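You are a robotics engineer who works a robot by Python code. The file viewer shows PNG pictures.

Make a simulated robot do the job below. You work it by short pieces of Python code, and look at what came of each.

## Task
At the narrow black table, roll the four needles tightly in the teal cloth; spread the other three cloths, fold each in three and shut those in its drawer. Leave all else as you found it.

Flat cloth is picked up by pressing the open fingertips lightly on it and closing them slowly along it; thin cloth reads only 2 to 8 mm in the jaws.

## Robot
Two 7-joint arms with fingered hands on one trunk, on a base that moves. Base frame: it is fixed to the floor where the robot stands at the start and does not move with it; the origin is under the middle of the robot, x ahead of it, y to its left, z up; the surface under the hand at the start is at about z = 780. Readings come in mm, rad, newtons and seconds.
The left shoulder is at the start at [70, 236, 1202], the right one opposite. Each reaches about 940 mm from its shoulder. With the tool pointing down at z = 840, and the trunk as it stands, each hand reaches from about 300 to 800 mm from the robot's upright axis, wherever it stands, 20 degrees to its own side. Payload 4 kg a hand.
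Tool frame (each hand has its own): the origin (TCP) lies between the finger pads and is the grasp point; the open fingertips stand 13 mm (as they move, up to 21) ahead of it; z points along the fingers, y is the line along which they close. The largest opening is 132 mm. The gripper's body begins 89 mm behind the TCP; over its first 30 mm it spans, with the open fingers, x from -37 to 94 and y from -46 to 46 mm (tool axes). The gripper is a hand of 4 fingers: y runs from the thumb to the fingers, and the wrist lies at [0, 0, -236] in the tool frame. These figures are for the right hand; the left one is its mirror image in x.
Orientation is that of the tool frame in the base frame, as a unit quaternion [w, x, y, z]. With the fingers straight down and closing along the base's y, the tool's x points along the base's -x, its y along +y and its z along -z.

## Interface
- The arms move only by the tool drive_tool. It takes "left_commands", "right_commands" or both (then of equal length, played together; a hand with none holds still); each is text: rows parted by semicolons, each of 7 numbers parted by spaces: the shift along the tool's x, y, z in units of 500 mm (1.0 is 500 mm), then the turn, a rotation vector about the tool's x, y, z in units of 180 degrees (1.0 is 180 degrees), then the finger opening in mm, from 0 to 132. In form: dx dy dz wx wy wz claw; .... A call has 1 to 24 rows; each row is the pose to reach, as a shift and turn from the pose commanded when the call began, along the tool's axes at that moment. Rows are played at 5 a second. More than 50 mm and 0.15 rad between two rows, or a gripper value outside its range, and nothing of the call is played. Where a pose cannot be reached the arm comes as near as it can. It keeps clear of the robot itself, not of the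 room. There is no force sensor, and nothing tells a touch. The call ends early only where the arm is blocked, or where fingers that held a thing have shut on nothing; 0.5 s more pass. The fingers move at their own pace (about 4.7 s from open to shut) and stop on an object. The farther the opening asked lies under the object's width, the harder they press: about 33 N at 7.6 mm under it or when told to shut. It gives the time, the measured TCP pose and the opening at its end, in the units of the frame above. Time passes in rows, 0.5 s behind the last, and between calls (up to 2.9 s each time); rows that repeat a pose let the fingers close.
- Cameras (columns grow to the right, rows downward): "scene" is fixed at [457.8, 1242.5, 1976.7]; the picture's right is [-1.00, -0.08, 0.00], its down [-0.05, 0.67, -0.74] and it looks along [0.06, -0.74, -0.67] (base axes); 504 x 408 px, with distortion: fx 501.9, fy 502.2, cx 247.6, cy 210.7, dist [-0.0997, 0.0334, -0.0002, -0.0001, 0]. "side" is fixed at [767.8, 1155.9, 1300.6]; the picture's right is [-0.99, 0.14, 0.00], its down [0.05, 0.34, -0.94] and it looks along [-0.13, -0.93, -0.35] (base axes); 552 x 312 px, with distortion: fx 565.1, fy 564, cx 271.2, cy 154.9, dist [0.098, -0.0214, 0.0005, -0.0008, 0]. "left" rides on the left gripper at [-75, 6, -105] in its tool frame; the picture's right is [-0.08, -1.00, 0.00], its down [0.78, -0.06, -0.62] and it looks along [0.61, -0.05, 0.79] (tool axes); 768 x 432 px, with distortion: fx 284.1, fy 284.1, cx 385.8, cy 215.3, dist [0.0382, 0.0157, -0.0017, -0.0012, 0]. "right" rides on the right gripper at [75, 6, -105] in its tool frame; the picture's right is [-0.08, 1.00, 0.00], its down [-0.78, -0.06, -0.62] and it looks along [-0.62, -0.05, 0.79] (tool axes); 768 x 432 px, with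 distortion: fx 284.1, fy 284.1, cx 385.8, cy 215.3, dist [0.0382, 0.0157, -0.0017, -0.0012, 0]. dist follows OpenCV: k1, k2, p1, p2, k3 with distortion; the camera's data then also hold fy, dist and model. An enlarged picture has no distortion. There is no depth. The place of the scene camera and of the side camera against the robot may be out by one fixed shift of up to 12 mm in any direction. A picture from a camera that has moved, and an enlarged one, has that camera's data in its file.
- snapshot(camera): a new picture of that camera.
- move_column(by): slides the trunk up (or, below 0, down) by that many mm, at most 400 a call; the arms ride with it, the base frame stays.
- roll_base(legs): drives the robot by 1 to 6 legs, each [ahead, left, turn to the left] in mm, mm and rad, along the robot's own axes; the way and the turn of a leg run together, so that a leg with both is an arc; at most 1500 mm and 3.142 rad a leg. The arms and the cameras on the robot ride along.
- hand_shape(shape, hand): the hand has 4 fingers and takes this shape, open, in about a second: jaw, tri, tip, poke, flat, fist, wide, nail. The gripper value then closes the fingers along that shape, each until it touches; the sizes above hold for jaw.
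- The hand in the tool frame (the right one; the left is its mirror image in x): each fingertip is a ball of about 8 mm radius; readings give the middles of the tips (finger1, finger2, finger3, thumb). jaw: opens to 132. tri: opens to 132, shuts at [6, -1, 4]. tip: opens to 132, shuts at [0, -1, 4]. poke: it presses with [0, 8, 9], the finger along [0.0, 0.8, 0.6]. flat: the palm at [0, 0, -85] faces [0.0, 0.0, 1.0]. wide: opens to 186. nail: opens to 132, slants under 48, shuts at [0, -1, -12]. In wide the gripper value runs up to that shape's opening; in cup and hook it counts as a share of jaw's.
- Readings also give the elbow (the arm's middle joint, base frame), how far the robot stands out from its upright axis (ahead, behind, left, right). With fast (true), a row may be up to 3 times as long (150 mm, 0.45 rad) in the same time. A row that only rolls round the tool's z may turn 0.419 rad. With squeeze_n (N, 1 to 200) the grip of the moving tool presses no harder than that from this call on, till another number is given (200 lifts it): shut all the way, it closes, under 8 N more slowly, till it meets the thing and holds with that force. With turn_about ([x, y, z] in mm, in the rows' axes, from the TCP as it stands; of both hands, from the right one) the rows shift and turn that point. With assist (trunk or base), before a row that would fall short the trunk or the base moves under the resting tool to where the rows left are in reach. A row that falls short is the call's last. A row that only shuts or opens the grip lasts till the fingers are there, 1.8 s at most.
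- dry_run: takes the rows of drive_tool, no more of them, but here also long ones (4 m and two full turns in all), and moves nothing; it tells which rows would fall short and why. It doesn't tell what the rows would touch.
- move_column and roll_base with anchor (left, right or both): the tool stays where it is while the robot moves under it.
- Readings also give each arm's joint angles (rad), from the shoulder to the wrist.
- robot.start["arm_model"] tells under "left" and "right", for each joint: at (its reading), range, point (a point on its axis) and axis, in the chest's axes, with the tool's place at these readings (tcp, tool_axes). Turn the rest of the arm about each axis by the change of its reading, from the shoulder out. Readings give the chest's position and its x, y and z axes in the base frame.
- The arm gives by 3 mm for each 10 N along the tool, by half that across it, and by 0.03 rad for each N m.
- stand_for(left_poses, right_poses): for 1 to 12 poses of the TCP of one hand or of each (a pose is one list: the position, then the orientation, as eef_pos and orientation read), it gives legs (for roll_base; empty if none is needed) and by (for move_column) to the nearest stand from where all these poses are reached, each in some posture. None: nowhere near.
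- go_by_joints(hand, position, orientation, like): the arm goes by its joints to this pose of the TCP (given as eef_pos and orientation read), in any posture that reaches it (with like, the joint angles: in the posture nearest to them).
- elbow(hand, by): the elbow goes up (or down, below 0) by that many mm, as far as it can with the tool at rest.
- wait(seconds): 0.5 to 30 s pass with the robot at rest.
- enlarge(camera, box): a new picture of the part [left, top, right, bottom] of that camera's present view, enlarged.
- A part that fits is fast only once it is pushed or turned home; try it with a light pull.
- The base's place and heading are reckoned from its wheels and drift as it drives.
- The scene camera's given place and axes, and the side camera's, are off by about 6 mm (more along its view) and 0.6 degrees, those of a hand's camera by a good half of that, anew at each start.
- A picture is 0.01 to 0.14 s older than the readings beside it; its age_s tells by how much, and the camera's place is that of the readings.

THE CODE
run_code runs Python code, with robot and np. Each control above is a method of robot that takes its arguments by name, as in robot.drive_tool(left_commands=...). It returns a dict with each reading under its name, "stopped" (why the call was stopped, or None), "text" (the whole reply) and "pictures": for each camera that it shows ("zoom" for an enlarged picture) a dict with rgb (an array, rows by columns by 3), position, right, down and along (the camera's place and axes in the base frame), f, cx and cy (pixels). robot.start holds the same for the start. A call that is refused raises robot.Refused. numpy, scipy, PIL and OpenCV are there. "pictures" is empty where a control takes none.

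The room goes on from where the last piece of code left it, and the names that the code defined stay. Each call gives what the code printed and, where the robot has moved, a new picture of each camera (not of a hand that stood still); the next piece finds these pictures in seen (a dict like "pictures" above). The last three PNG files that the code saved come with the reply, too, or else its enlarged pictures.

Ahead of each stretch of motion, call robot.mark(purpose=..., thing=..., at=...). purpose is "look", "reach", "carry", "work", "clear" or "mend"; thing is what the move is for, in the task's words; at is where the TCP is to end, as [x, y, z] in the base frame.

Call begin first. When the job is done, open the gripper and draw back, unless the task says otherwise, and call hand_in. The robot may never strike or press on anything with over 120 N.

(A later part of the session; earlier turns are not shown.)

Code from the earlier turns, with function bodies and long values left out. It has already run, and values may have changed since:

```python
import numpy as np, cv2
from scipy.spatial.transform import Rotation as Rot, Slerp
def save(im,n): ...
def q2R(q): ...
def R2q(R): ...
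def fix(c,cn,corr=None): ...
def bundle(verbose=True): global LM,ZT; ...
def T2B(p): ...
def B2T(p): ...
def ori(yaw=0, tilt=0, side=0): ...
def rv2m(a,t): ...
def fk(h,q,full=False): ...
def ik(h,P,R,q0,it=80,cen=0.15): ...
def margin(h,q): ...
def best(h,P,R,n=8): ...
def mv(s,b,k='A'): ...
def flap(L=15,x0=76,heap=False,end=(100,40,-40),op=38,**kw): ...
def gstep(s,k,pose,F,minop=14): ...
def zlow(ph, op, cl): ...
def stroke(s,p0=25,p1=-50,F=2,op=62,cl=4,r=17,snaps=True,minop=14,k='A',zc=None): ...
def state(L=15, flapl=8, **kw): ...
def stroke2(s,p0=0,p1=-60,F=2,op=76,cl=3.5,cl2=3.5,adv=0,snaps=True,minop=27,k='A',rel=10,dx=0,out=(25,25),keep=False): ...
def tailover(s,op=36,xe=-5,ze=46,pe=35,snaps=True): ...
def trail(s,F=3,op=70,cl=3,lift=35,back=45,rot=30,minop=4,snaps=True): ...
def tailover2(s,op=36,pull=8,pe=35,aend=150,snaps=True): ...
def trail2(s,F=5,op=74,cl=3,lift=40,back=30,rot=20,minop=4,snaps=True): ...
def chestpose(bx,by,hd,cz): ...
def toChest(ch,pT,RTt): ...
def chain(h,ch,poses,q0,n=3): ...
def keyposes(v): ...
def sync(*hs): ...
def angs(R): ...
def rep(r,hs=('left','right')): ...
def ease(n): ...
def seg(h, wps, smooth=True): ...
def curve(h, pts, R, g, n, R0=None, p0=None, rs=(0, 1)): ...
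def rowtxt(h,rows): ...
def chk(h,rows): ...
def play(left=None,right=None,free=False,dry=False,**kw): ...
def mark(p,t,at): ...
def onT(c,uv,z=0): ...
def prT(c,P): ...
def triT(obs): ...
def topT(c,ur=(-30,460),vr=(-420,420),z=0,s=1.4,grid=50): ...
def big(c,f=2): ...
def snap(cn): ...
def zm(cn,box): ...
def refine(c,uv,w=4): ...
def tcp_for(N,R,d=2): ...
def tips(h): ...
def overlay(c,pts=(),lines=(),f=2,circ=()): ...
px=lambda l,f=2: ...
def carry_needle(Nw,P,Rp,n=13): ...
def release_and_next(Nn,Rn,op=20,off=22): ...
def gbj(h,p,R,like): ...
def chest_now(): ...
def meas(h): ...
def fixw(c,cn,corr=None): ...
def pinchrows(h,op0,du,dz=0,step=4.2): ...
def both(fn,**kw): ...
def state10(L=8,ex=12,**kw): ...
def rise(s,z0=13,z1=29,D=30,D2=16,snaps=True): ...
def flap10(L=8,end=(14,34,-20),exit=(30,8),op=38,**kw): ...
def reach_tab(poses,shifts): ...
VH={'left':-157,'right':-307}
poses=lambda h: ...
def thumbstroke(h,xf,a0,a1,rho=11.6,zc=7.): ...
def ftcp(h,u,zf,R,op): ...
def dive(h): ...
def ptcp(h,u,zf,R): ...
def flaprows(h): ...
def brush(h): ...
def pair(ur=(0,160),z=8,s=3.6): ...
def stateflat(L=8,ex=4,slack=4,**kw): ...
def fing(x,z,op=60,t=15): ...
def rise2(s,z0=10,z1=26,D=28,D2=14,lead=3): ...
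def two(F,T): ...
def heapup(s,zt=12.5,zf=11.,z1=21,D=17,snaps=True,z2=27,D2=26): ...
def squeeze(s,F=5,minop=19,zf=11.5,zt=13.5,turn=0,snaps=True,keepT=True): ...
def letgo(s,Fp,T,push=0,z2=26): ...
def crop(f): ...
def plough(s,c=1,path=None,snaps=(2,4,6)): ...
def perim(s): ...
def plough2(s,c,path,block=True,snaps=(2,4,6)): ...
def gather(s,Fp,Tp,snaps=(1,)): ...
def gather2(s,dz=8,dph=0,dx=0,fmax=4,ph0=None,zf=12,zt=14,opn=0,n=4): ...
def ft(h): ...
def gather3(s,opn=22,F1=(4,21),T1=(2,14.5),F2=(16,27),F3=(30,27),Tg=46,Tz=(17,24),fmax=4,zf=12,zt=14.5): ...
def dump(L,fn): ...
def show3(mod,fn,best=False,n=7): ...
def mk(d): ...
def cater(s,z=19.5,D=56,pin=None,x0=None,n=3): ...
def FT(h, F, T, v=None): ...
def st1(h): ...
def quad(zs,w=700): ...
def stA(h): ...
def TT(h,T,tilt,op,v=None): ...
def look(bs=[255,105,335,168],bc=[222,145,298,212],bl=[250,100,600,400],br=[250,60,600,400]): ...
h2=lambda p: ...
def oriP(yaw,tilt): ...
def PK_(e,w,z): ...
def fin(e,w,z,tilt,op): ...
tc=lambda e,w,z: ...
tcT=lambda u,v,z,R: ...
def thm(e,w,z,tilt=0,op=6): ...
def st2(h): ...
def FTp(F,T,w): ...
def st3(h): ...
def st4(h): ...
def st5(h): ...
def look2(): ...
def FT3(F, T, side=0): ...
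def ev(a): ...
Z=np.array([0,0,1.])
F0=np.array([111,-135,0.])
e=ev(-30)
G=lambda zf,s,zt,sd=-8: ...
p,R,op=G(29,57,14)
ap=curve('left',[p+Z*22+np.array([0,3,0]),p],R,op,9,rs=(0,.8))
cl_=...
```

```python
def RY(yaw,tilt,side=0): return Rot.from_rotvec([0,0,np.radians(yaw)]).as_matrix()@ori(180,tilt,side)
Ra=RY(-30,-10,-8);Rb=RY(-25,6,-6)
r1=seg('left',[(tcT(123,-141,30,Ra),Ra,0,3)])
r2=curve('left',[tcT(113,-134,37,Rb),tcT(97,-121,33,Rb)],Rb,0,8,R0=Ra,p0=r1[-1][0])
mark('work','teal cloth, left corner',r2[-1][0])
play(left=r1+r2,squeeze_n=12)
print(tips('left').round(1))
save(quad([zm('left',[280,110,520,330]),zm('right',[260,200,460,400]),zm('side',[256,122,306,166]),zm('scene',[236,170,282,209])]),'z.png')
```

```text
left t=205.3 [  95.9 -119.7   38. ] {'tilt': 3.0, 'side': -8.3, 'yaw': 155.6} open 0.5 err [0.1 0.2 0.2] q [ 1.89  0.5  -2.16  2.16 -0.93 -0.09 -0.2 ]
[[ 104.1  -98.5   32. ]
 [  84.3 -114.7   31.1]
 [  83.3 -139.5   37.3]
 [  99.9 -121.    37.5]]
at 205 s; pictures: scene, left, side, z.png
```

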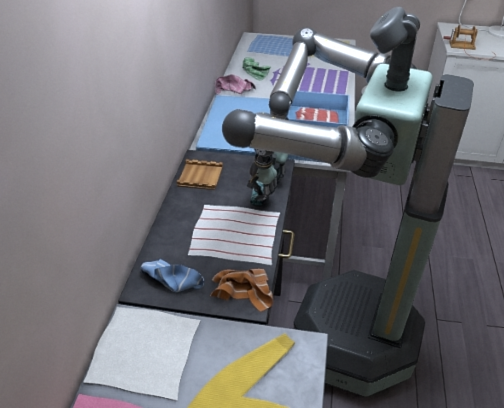

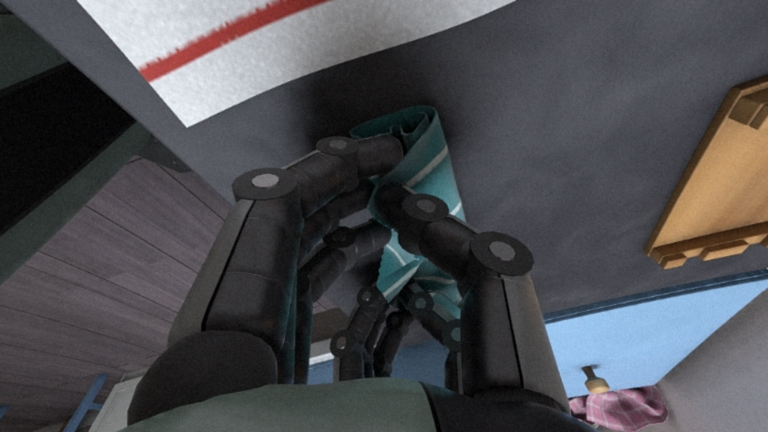

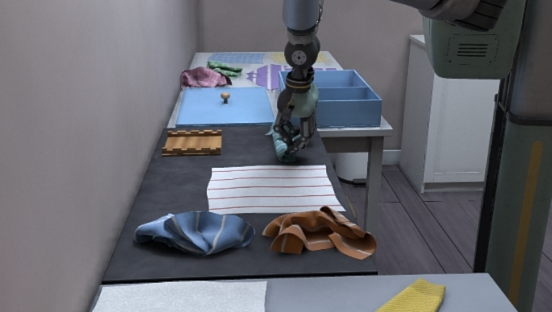

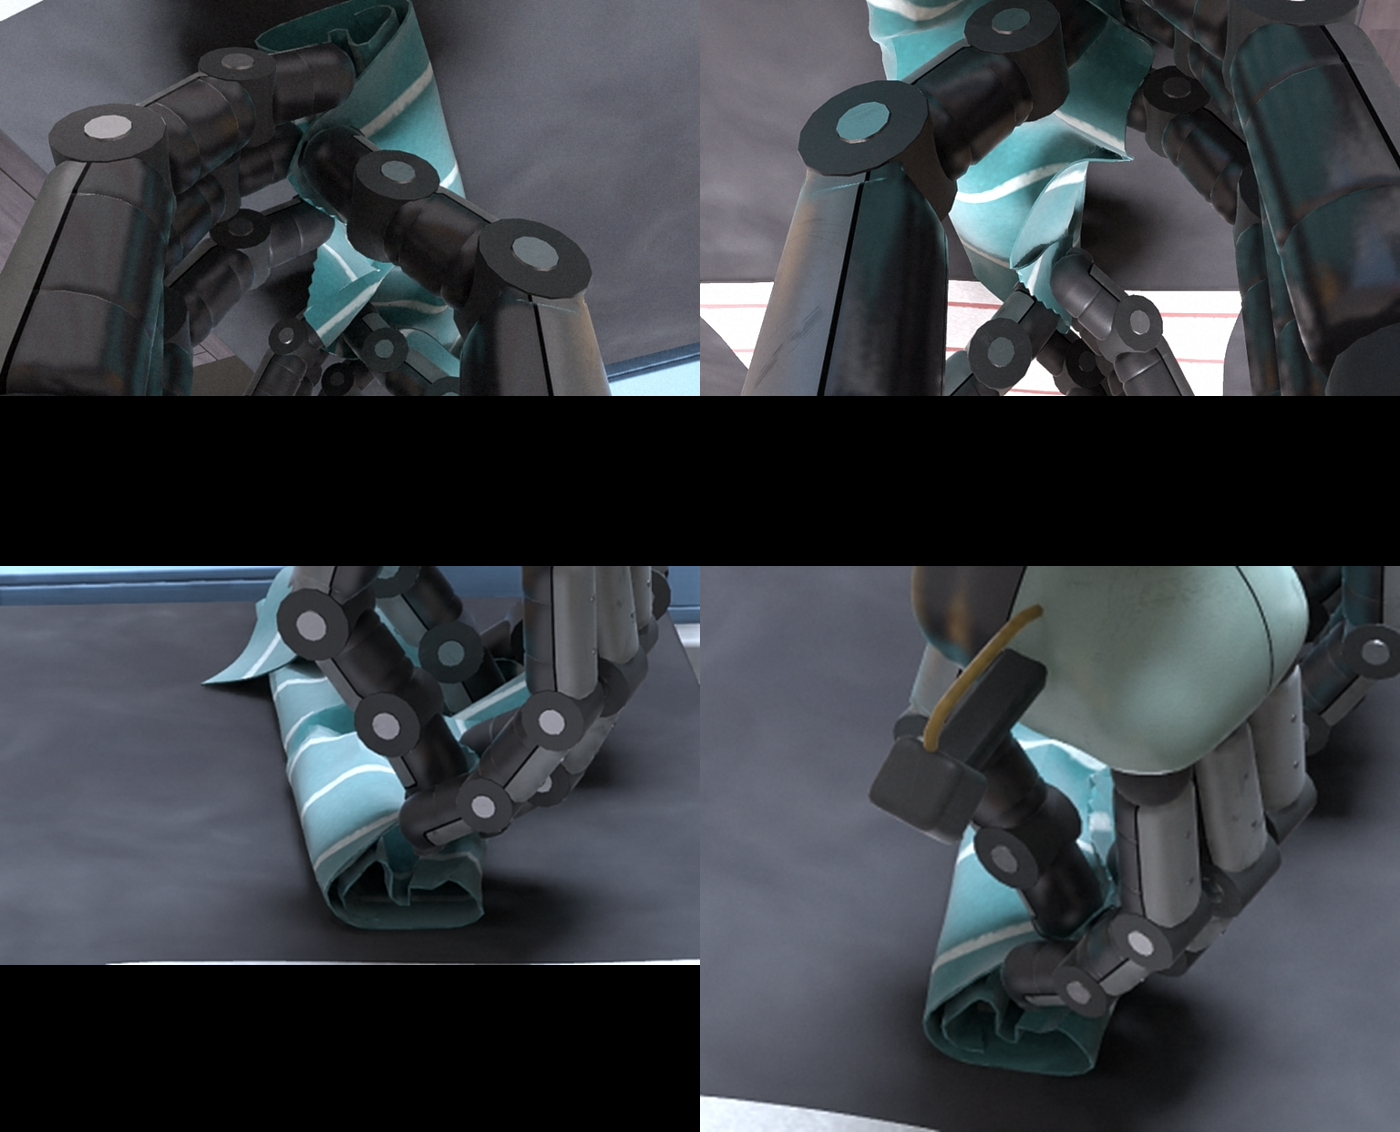

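```python
Rc=RY(-15,3,-4)
l=seg('left',[(tcT(90,-119,26,Rc),Rc,0,5)])
def RP(uT,v,zT,op=16,tilt=3,yaw=0):
    R=RY(yaw,tilt);return np.array([uT,v,zT])-R@np.array([0,-10-op/2,4.]),R,op
w=[RP(80,-238,22),RP(84,-238,24),RP(86,-239,25),RP(87,-242,25),RP(88,-247,25),RP(89,-254,25),RP(91,-262,25),RP(92,-270,25),RP(93,-278,25),RP(94,-286,25),RP(95,-292,25)]
mark('work','teal cloth, right corner',w[-1][0])
play(left=l,right=w,squeeze_n=12)
for h in VH: print(tips(h).round(1))
save(quad([zm('left',[280,110,520,380]),zm('right',[220,0,520,340]),zm('side',[256,118,306,166]),zm('scene',[236,160,282,209])]),'z.png')
```

```text
left t=208.0 [  88.6 -118.3   31.2] {'tilt': 1.9, 'side': -5.0, 'yaw': 165.2} open 0.0 err [-0.3  0.1  0.3] q [ 1.87  0.45 -2.16  2.14 -0.98 -0.06  0.01]
right t=208.0 [  77.6 -291.4   28.5] {'tilt': 3.3, 'side': 0.1, 'yaw': -179.9} open 15.9 err [0.8 0.6 0.4] q [ 1.79  0.36 -2.04  1.97 -1.12 -0.02 -0.23]
[[  96.7  -96.4   27.1]
 [  76.8 -116.3   23.9]
 [  83.5 -140.9   31.3]
 [  90.8 -119.6   28.7]]
[[  61.8 -313.9   23.1]
 [  60.8 -291.7   21.9]
 [  61.9 -268.5   22.1]
 [  95.8 -291.5   25.6]]
at 208 s; pictures: scene, right, left, side, z.png
```

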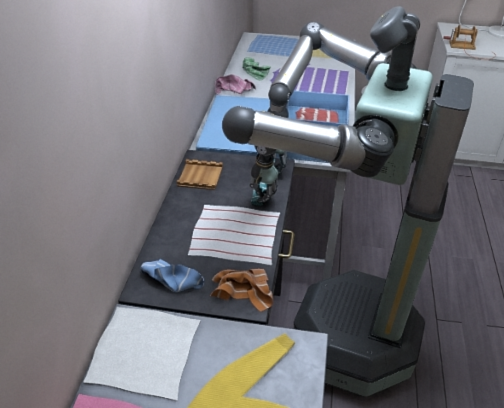

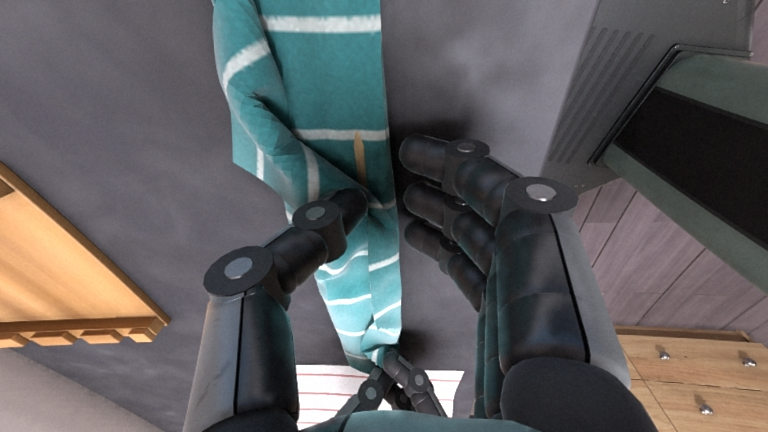

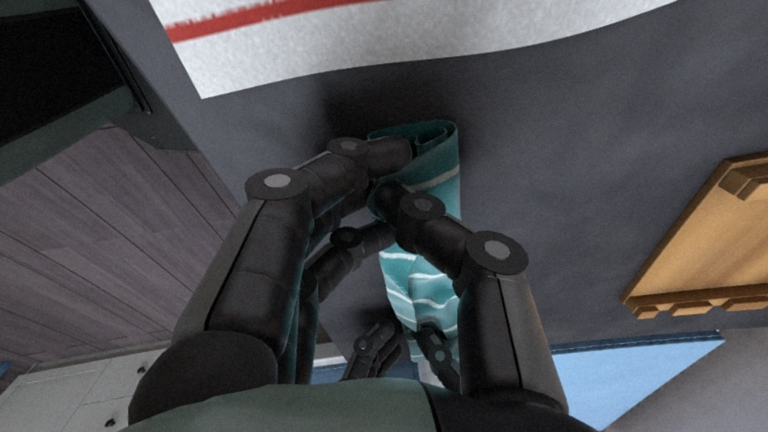

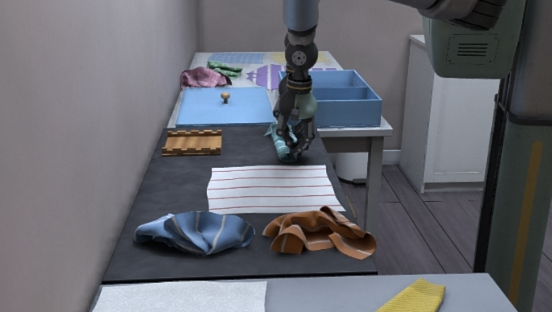

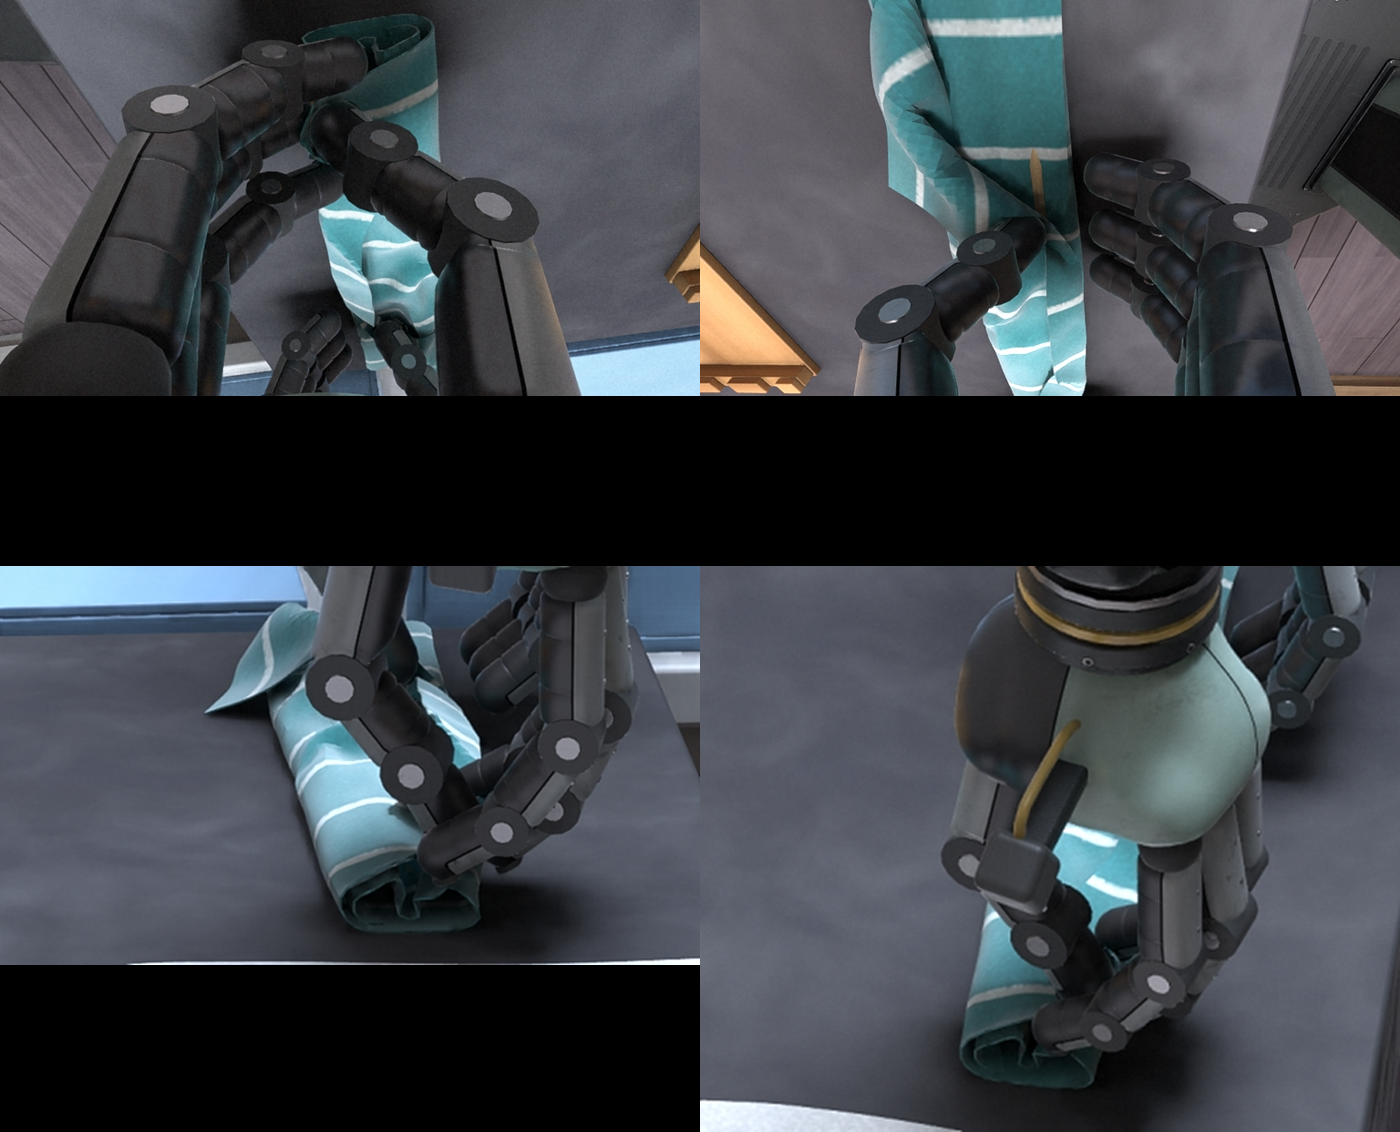

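```python
cl=snap('left');cr=snap('right')
zr=zm('right',[200,0,440,135]);zr2=zm('right',[200,110,440,245]);zr3=zm('right',[270,230,450,380]);zl=zm('left',[350,220,490,380])
save(quad([zr,zr2,zr3,zl],768),'a.png')
save(np.hstack([topT(cl,(20,200),(-330,-70),14,2.8,10),topT(cr,(20,200),(-400,-130),14,2.8,10)]),'pair.png')
zs=zm('side',[266,120,304,166]);zc=zm('scene',[245,170,280,205])
save(quad([zs,zc],768),'b.png')
```

```text
at 208 s; pictures: a.png, pair.png, b.png
```

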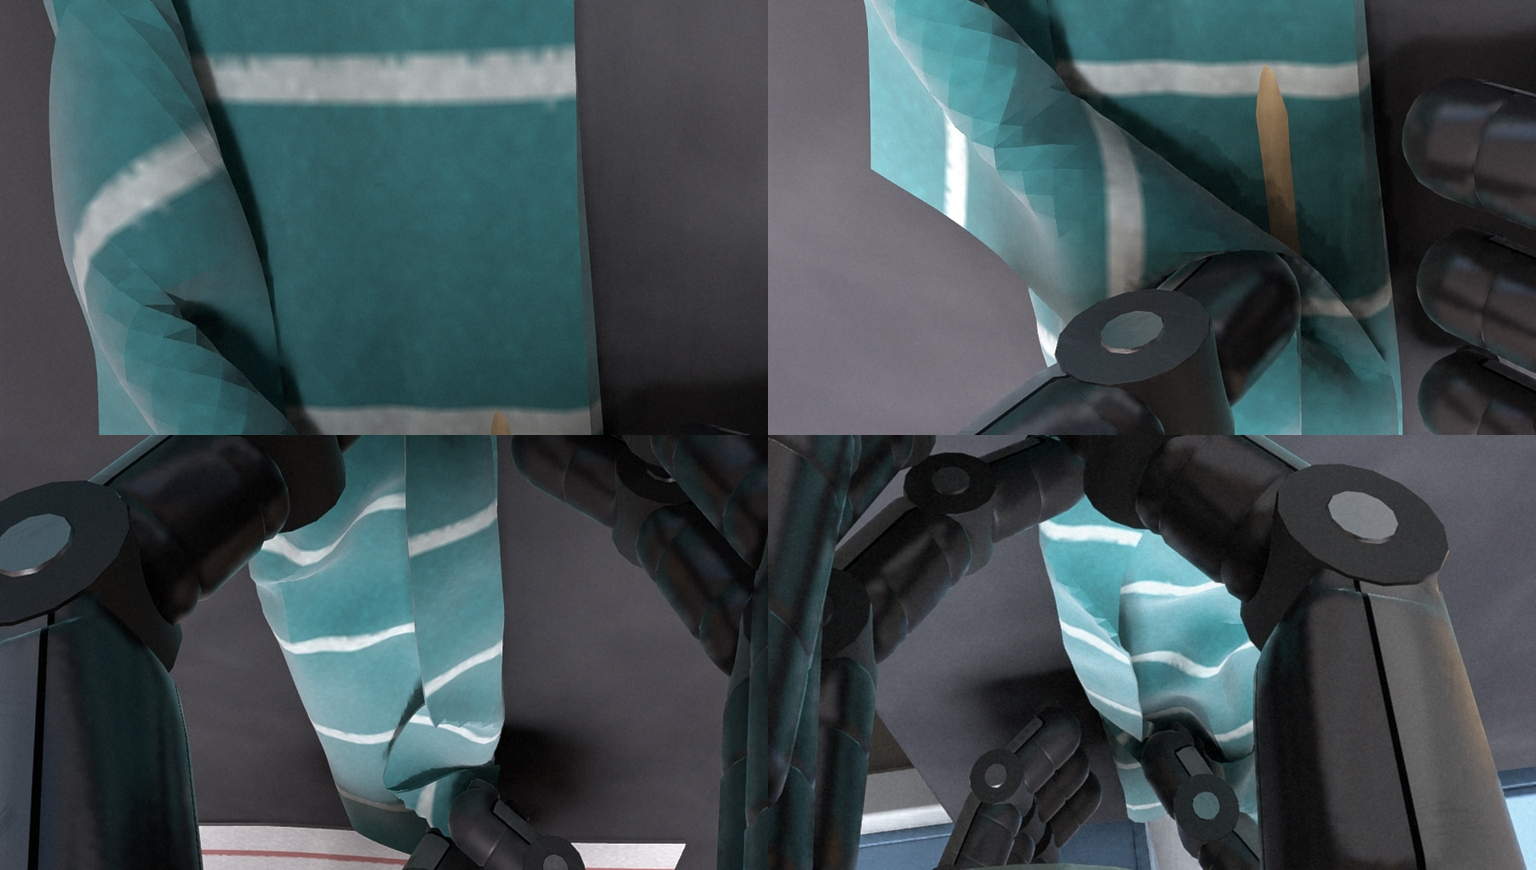

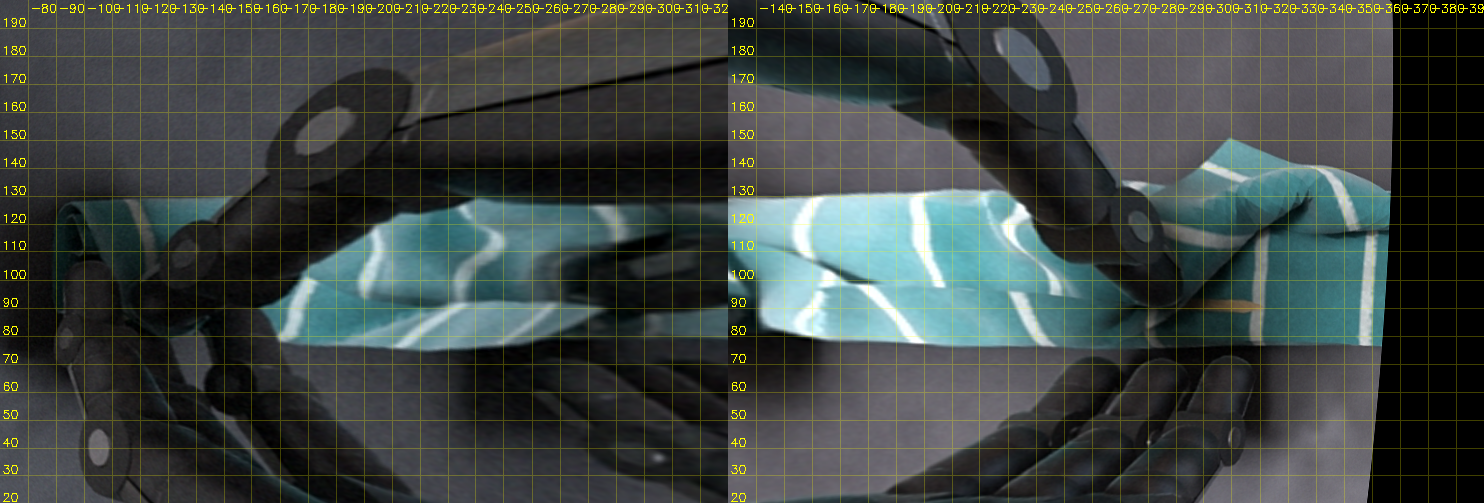

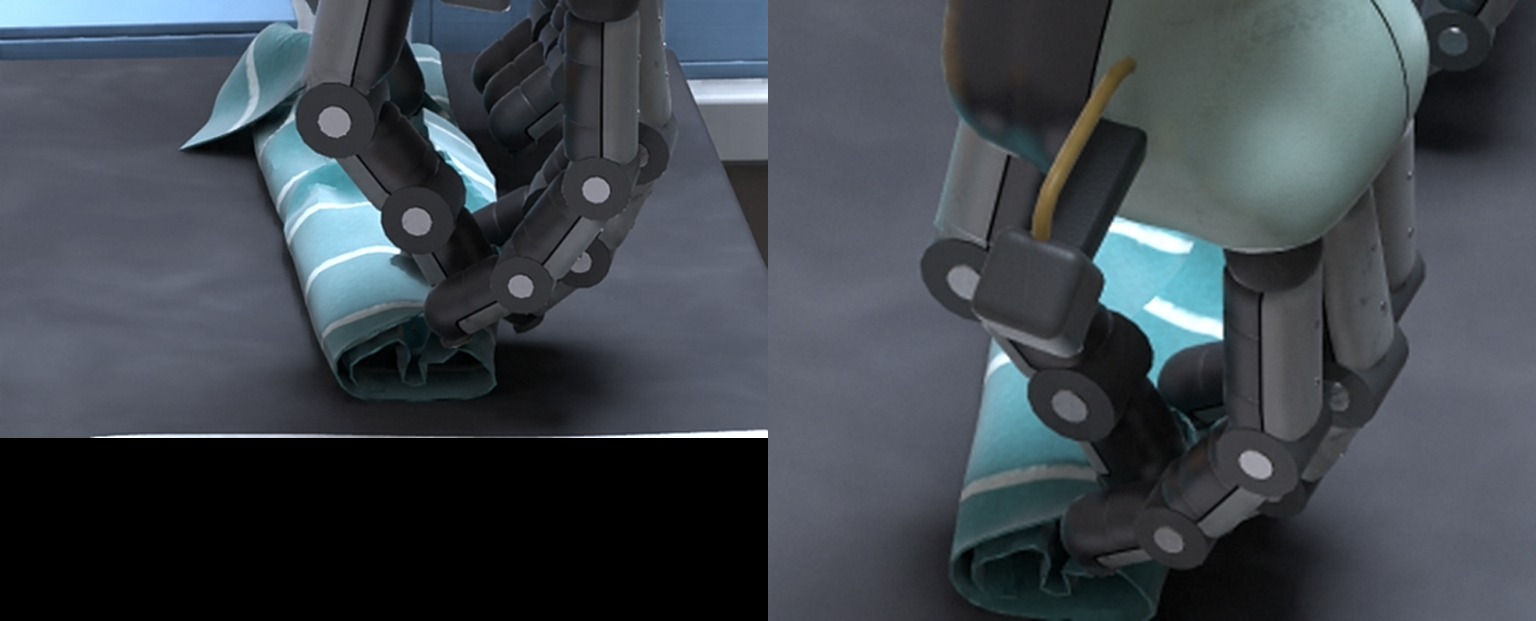

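```python
zs=zm('side',[264,118,288,136]);zc=zm('scene',[248,152,284,182]);zr=zm('right',[180,0,330,220])
print(zs['rgb'].shape,zc['rgb'].shape,zr['rgb'].shape)
save(np.ascontiguousarray(big(zs,2)),'a.png');save(big(zr,2),'b.png');save(big(zc,2),'c.png')
print(B2T(zr['position']),B2T(zs['position']))
```

```text
(315, 552, 3) (408, 504, 3) (435, 768, 3)
[  67.756 -367.015  131.438] [ 222.539 1191.803  504.343]
at 208 s; pictures: a.png, b.png, c.png
```

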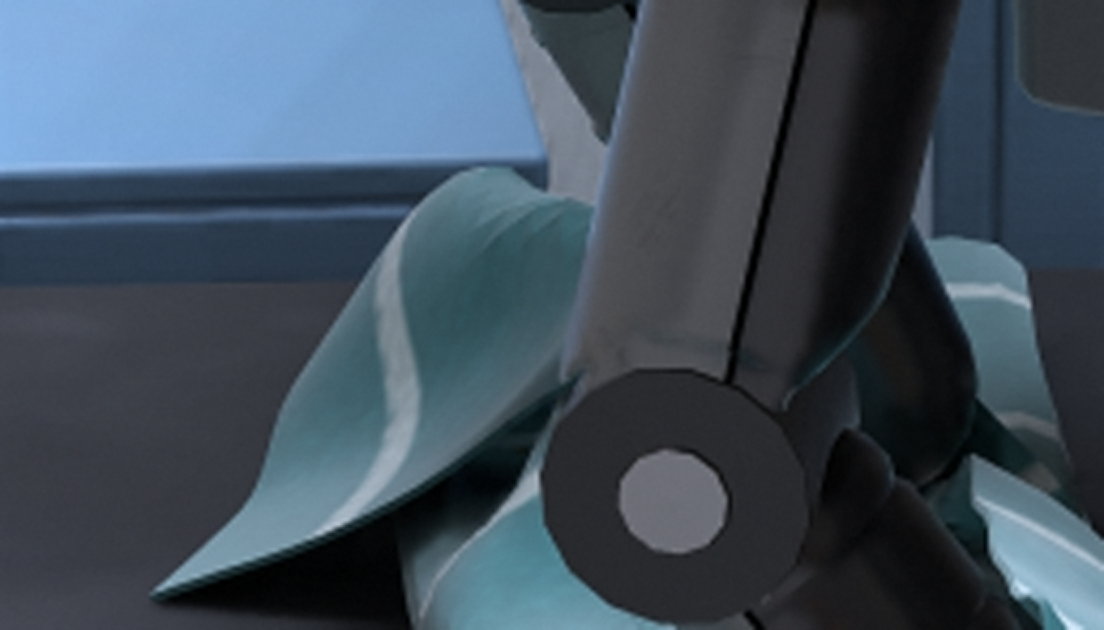

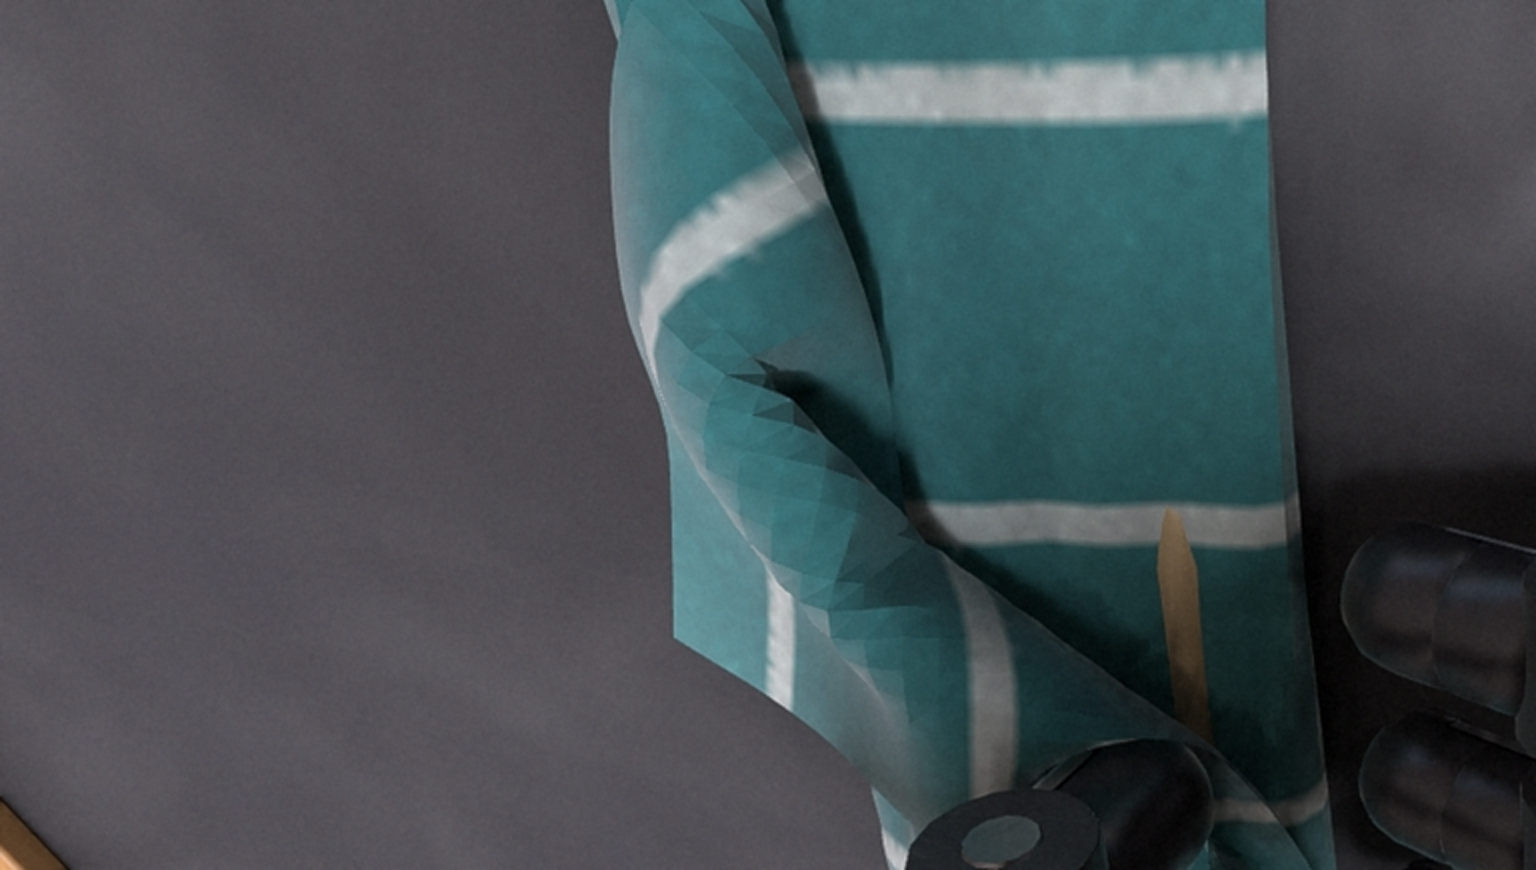

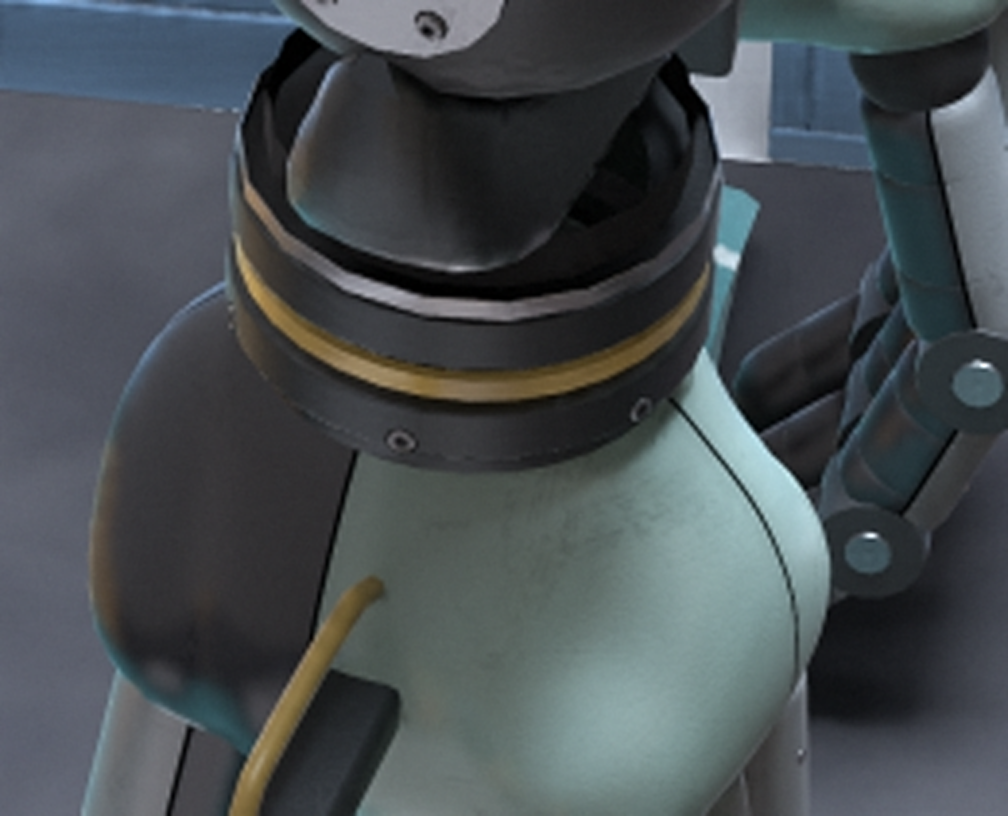

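```python
for n,a,b in [('corner',(152,598),(674,637)),('stripe@hem',(328,528),(780,700)),('stripe@ridge',(402,232),(648,320))]:
    print(n,triT([(zs,h2(a)),(zr,h2(b))]))
def rayv(c,uv,v):
    A=onT(c,uv,0);Pc=B2T(c['position']);t=(v-Pc[1])/(A[1]-Pc[1]);return Pc+t*(A-Pc)
def match(cA,ptsA,cB,polyB,vr=(-390,-260)):
    polyB=np.array(polyB,float);s=np.linspace(0,len(polyB)-1,400);pl=np.c_[np.interp(s,np.arange(len(polyB)),polyB[:,0]),np.interp(s,np.arange(len(polyB)),polyB[:,1])]
    for a in ptsA:
        vs=np.arange(*vr,.5);X=np.array([rayv(cA,a,v) for v in vs]);q=prT(cB,X);d=np.linalg.norm(q[:,None]-pl[None],axis=2).min(1);i=d.argmin();print(a,X[i].round(1),d[i].round(1))
match(zs,[h2(p) for p in[(200,552),(250,500),(280,410),(340,315),(400,228),(470,170)]],zr,h2([(674,637),(672,520),(667,430),(640,350),(615,260),(610,130),(620,30)]))
match(zs,[h2(p) for p in[(400,500),(480,445),(560,392)]],zr,h2([(674,637),(780,700),(850,765),(910,830)]))
print([onT(zr,h2(p),12).round(1) for p in[(1270,0),(1300,520),(1335,860),(1170,510)]])
```

```text
corner (array([ 158.4, -302.8,    1.6]), [0.8, 0.8])
stripe@hem (array([ 143.1, -297.3,    9.4]), [0.6, 0.6])
stripe@ridge (array([ 133.8, -344.3,   21.3]), [0.4, 0.4])
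Traceback (most recent call last):
  File "code153", line 9, in <module>
    match(zs,[h2(p) for p in[(200,552),(250,500),(280,410),(340,315),(400,228),(470,170)]],zr,h2([(674,637),(672,520),(667,430),(640,350),(615,260),(610,130),(620,30)]))
    ~~~~~^^^^^^^^^^^^^^^^^^^^^^^^^^^^^^^^^^^^^^^^^^^^^^^^^^^^^^^^^^^^^^^^^^^^^^^^^^^^^^^^^^^^^^^^^^^^^^^^^^^^^^^^^^^^^^^^^^^^^^^^^^^^^^^^^^^^^^^^^^^^^^^^^^^^^^^^^^^^^^^^
  File "code153", line 8, in match
    vs=np.arange(*vr,.5);X=np.array([rayv(cA,a,v) for v in vs]);q=prT(cB,X);d=np.linalg.norm(q[:,None]-pl[None],axis=2).min(1);i=d.argmin();print(a,X[i].round(1),d[i].round(1))
                                     ~~~~^^^^^^^^
  File "code153", line 4, in rayv
    A=onT(c,uv,0);Pc=B2T(c['position']);t=(v-Pc[1])/(A[1]-Pc[1]);return Pc+t*(A-Pc)
                                                     ~^^^
IndexError: index 1 is out of bounds for axis 0 with size 1
at 208 s; pictures: none, as the robot has not moved
```

```python
def rayv(c,uv,v):
    A=np.ravel(onT(c,uv,0));Pc=B2T(c['position']);t=(v-Pc[1])/(A[1]-Pc[1]);return Pc+t*(A-Pc)
match(zs,[h2(p) for p in[(200,552),(250,500),(280,410),(340,315),(400,228),(470,170)]],zr,h2([(674,637),(672,520),(667,430),(640,350),(615,260),(610,130),(620,30)]))
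match(zs,[h2(p) for p in[(400,500),(480,445),(560,392)]],zr,h2([(674,637),(780,700),(850,765),(910,830)]))
print([np.ravel(onT(zr,h2(p),12)).round(1) for p in[(1270,0),(1300,520),(1335,860),(1170,510)]])
```

```text
[100. 276.] [ 152.5 -324.5   -2. ] 0.1
[125. 250.] [ 146.2 -361.    -9.3] 0.2
[140. 205.] [ 144.9 -334.5    7.8] 0.2
[170.  157.5] [ 139.5 -334.    16.8] 0.1
[200. 114.] [ 132.6 -361.    16.2] 0.3
[235.  85.] [ 126.  -365.5   20.2] 10.7
[200. 250.] [ 136.7 -291.5   13.4] 0.4
[240.  222.5] [ 129.9 -288.5   19.3] 0.2
[280. 196.] [ 123.1 -287.5   24.3] 7.7
[array([  75.9, -363.2,   12. ]), array([  76.7, -318. ,   12. ]), array([  75.4, -271.1,   12. ]), array([  90.5, -320. ,   12. ])]
at 208 s; pictures: none, as the robot has not moved
```

```python
p,R,op=FT3((104,-322,36),(126,-268,27),6);print(p,op,R.round(2))
ap=curve('right',[np.array([84,-291,44.]),np.array([104,-293,47.]),p],R,op,13,rs=(.12,.95))
ap=[(a,b,(16 if i<2 else op)) for i,(a,b,g) in enumerate(ap)]
r=play(right=ap,dry=True)
if 'every row is in reach' in r['text']:
    mark('reach','teal cloth, right corner',p);play(right=ap)
    print(tips('right').round(1))
    save(quad([zm('left',[340,220,500,400]),zm('right',[260,80,520,330]),zm('side',[258,116,304,150]),zm('scene',[236,150,290,200])]),'z.png')
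```

```text
[ 115.351 -295.389   36.08 ] 40.9915248150105 [[ 0.92 -0.37 -0.16]
 [-0.39 -0.91 -0.12]
 [-0.1   0.17 -0.98]]
{'right': array([5.805, 0.111])} 13
every row is in reach
right fingertips at the last pose, as now bent (base frame): [[548.0, -346.0, 830.0], [527.0, -337.0, 833.0], [507.0, -325.0, 835.0], [543.0, -306.0, 828.0]]
right t=211.1 [ 116.2 -294.7   36.2] {'tilt': -9.0, 'side': -6.7, 'yaw': -112.1} open 39.7 err [0.9 0.7 0.1] q [ 1.89  0.09 -2.22  1.61 -1.11  0.4  -1.52]
[[ 125.9 -330.4   33.3]
 [ 104.7 -320.3   36.2]
 [  84.2 -311.7   37.3]
 [ 126.5 -266.7   27.1]]
at 211 s; pictures: scene, right, side, z.png
```

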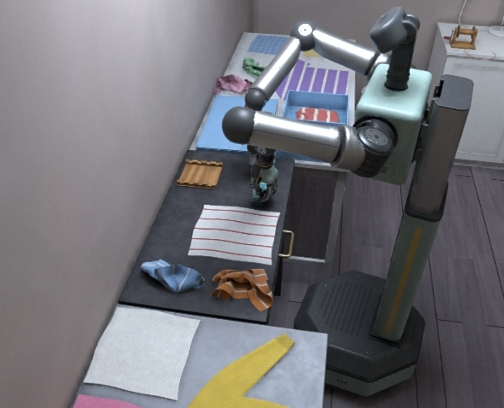

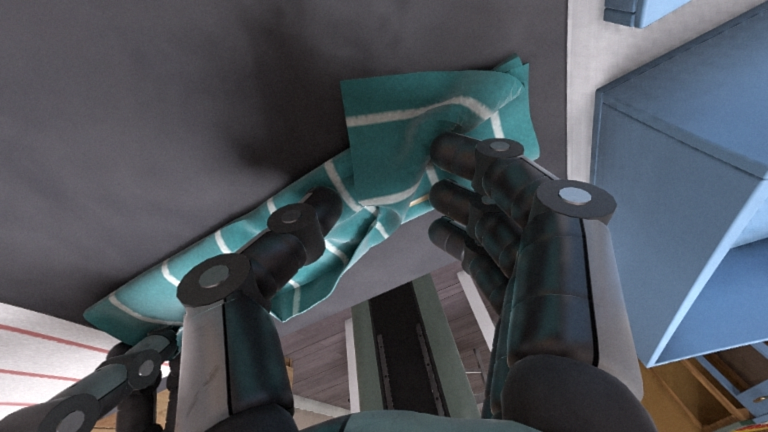

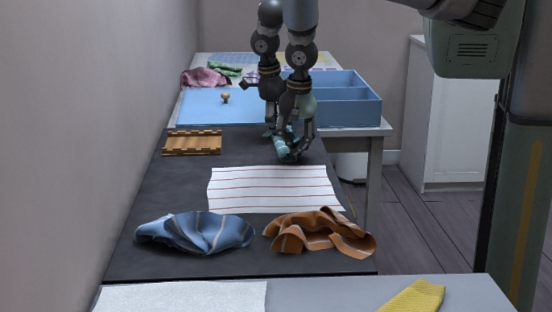

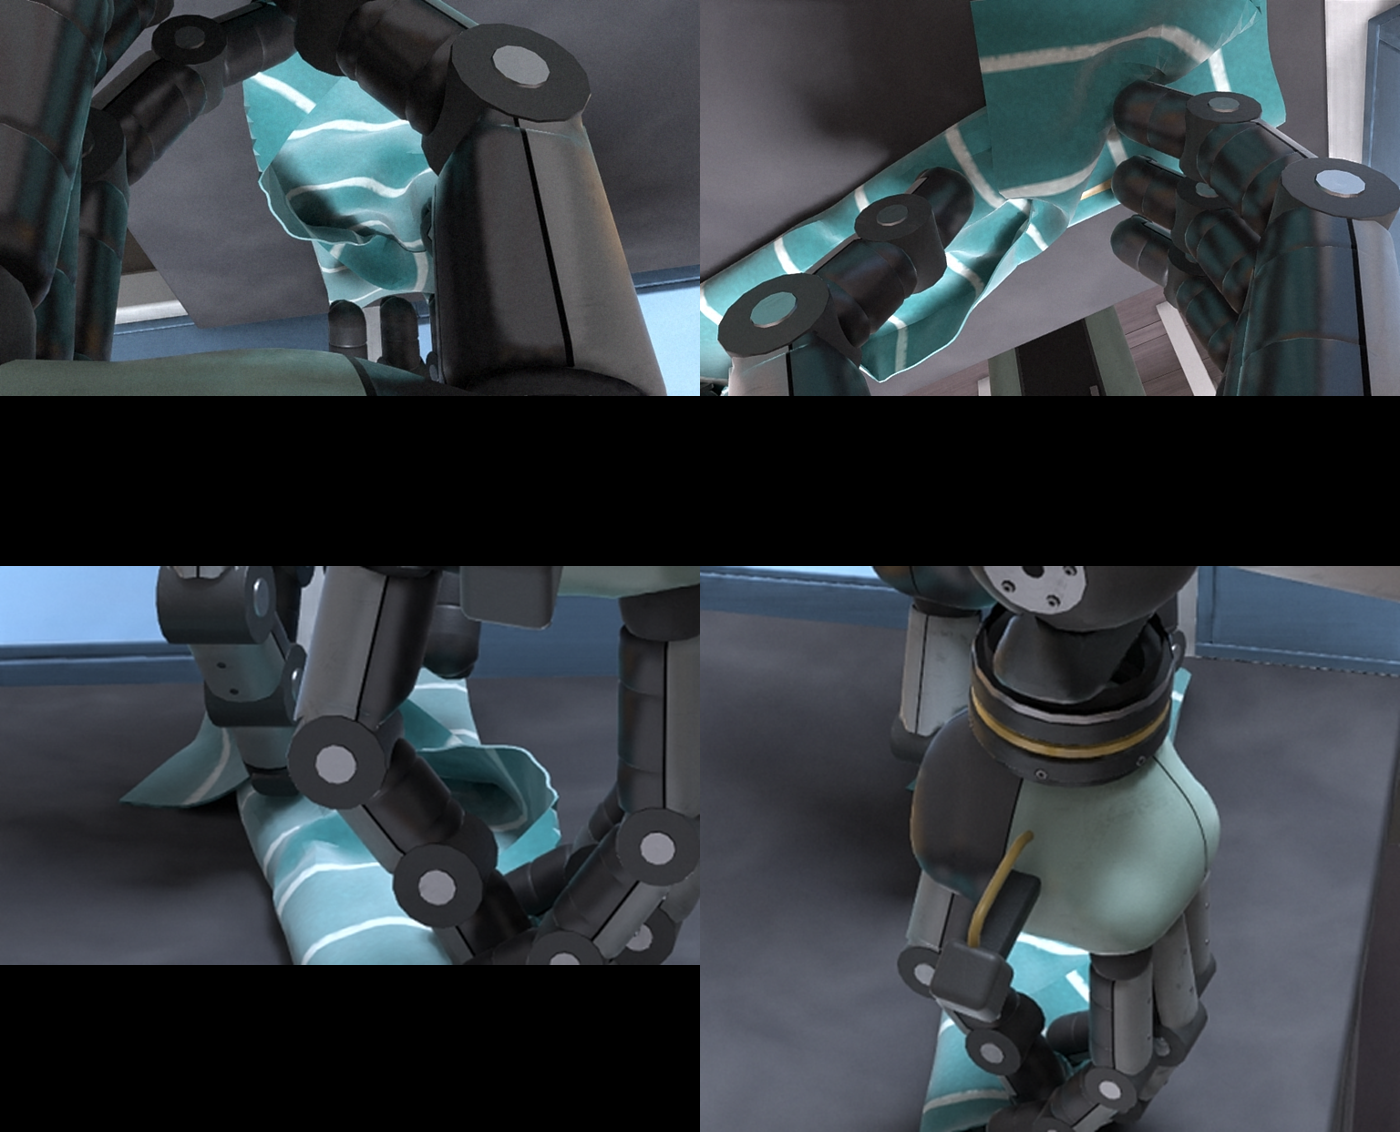

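```python
zl=zm('left',[385,270,455,345]);zr=zm('right',[310,130,430,250])
save(big(zl,2),'a.png');save(big(zr,2),'b.png')
```

```text
at 211 s; pictures: a.png, b.png
```

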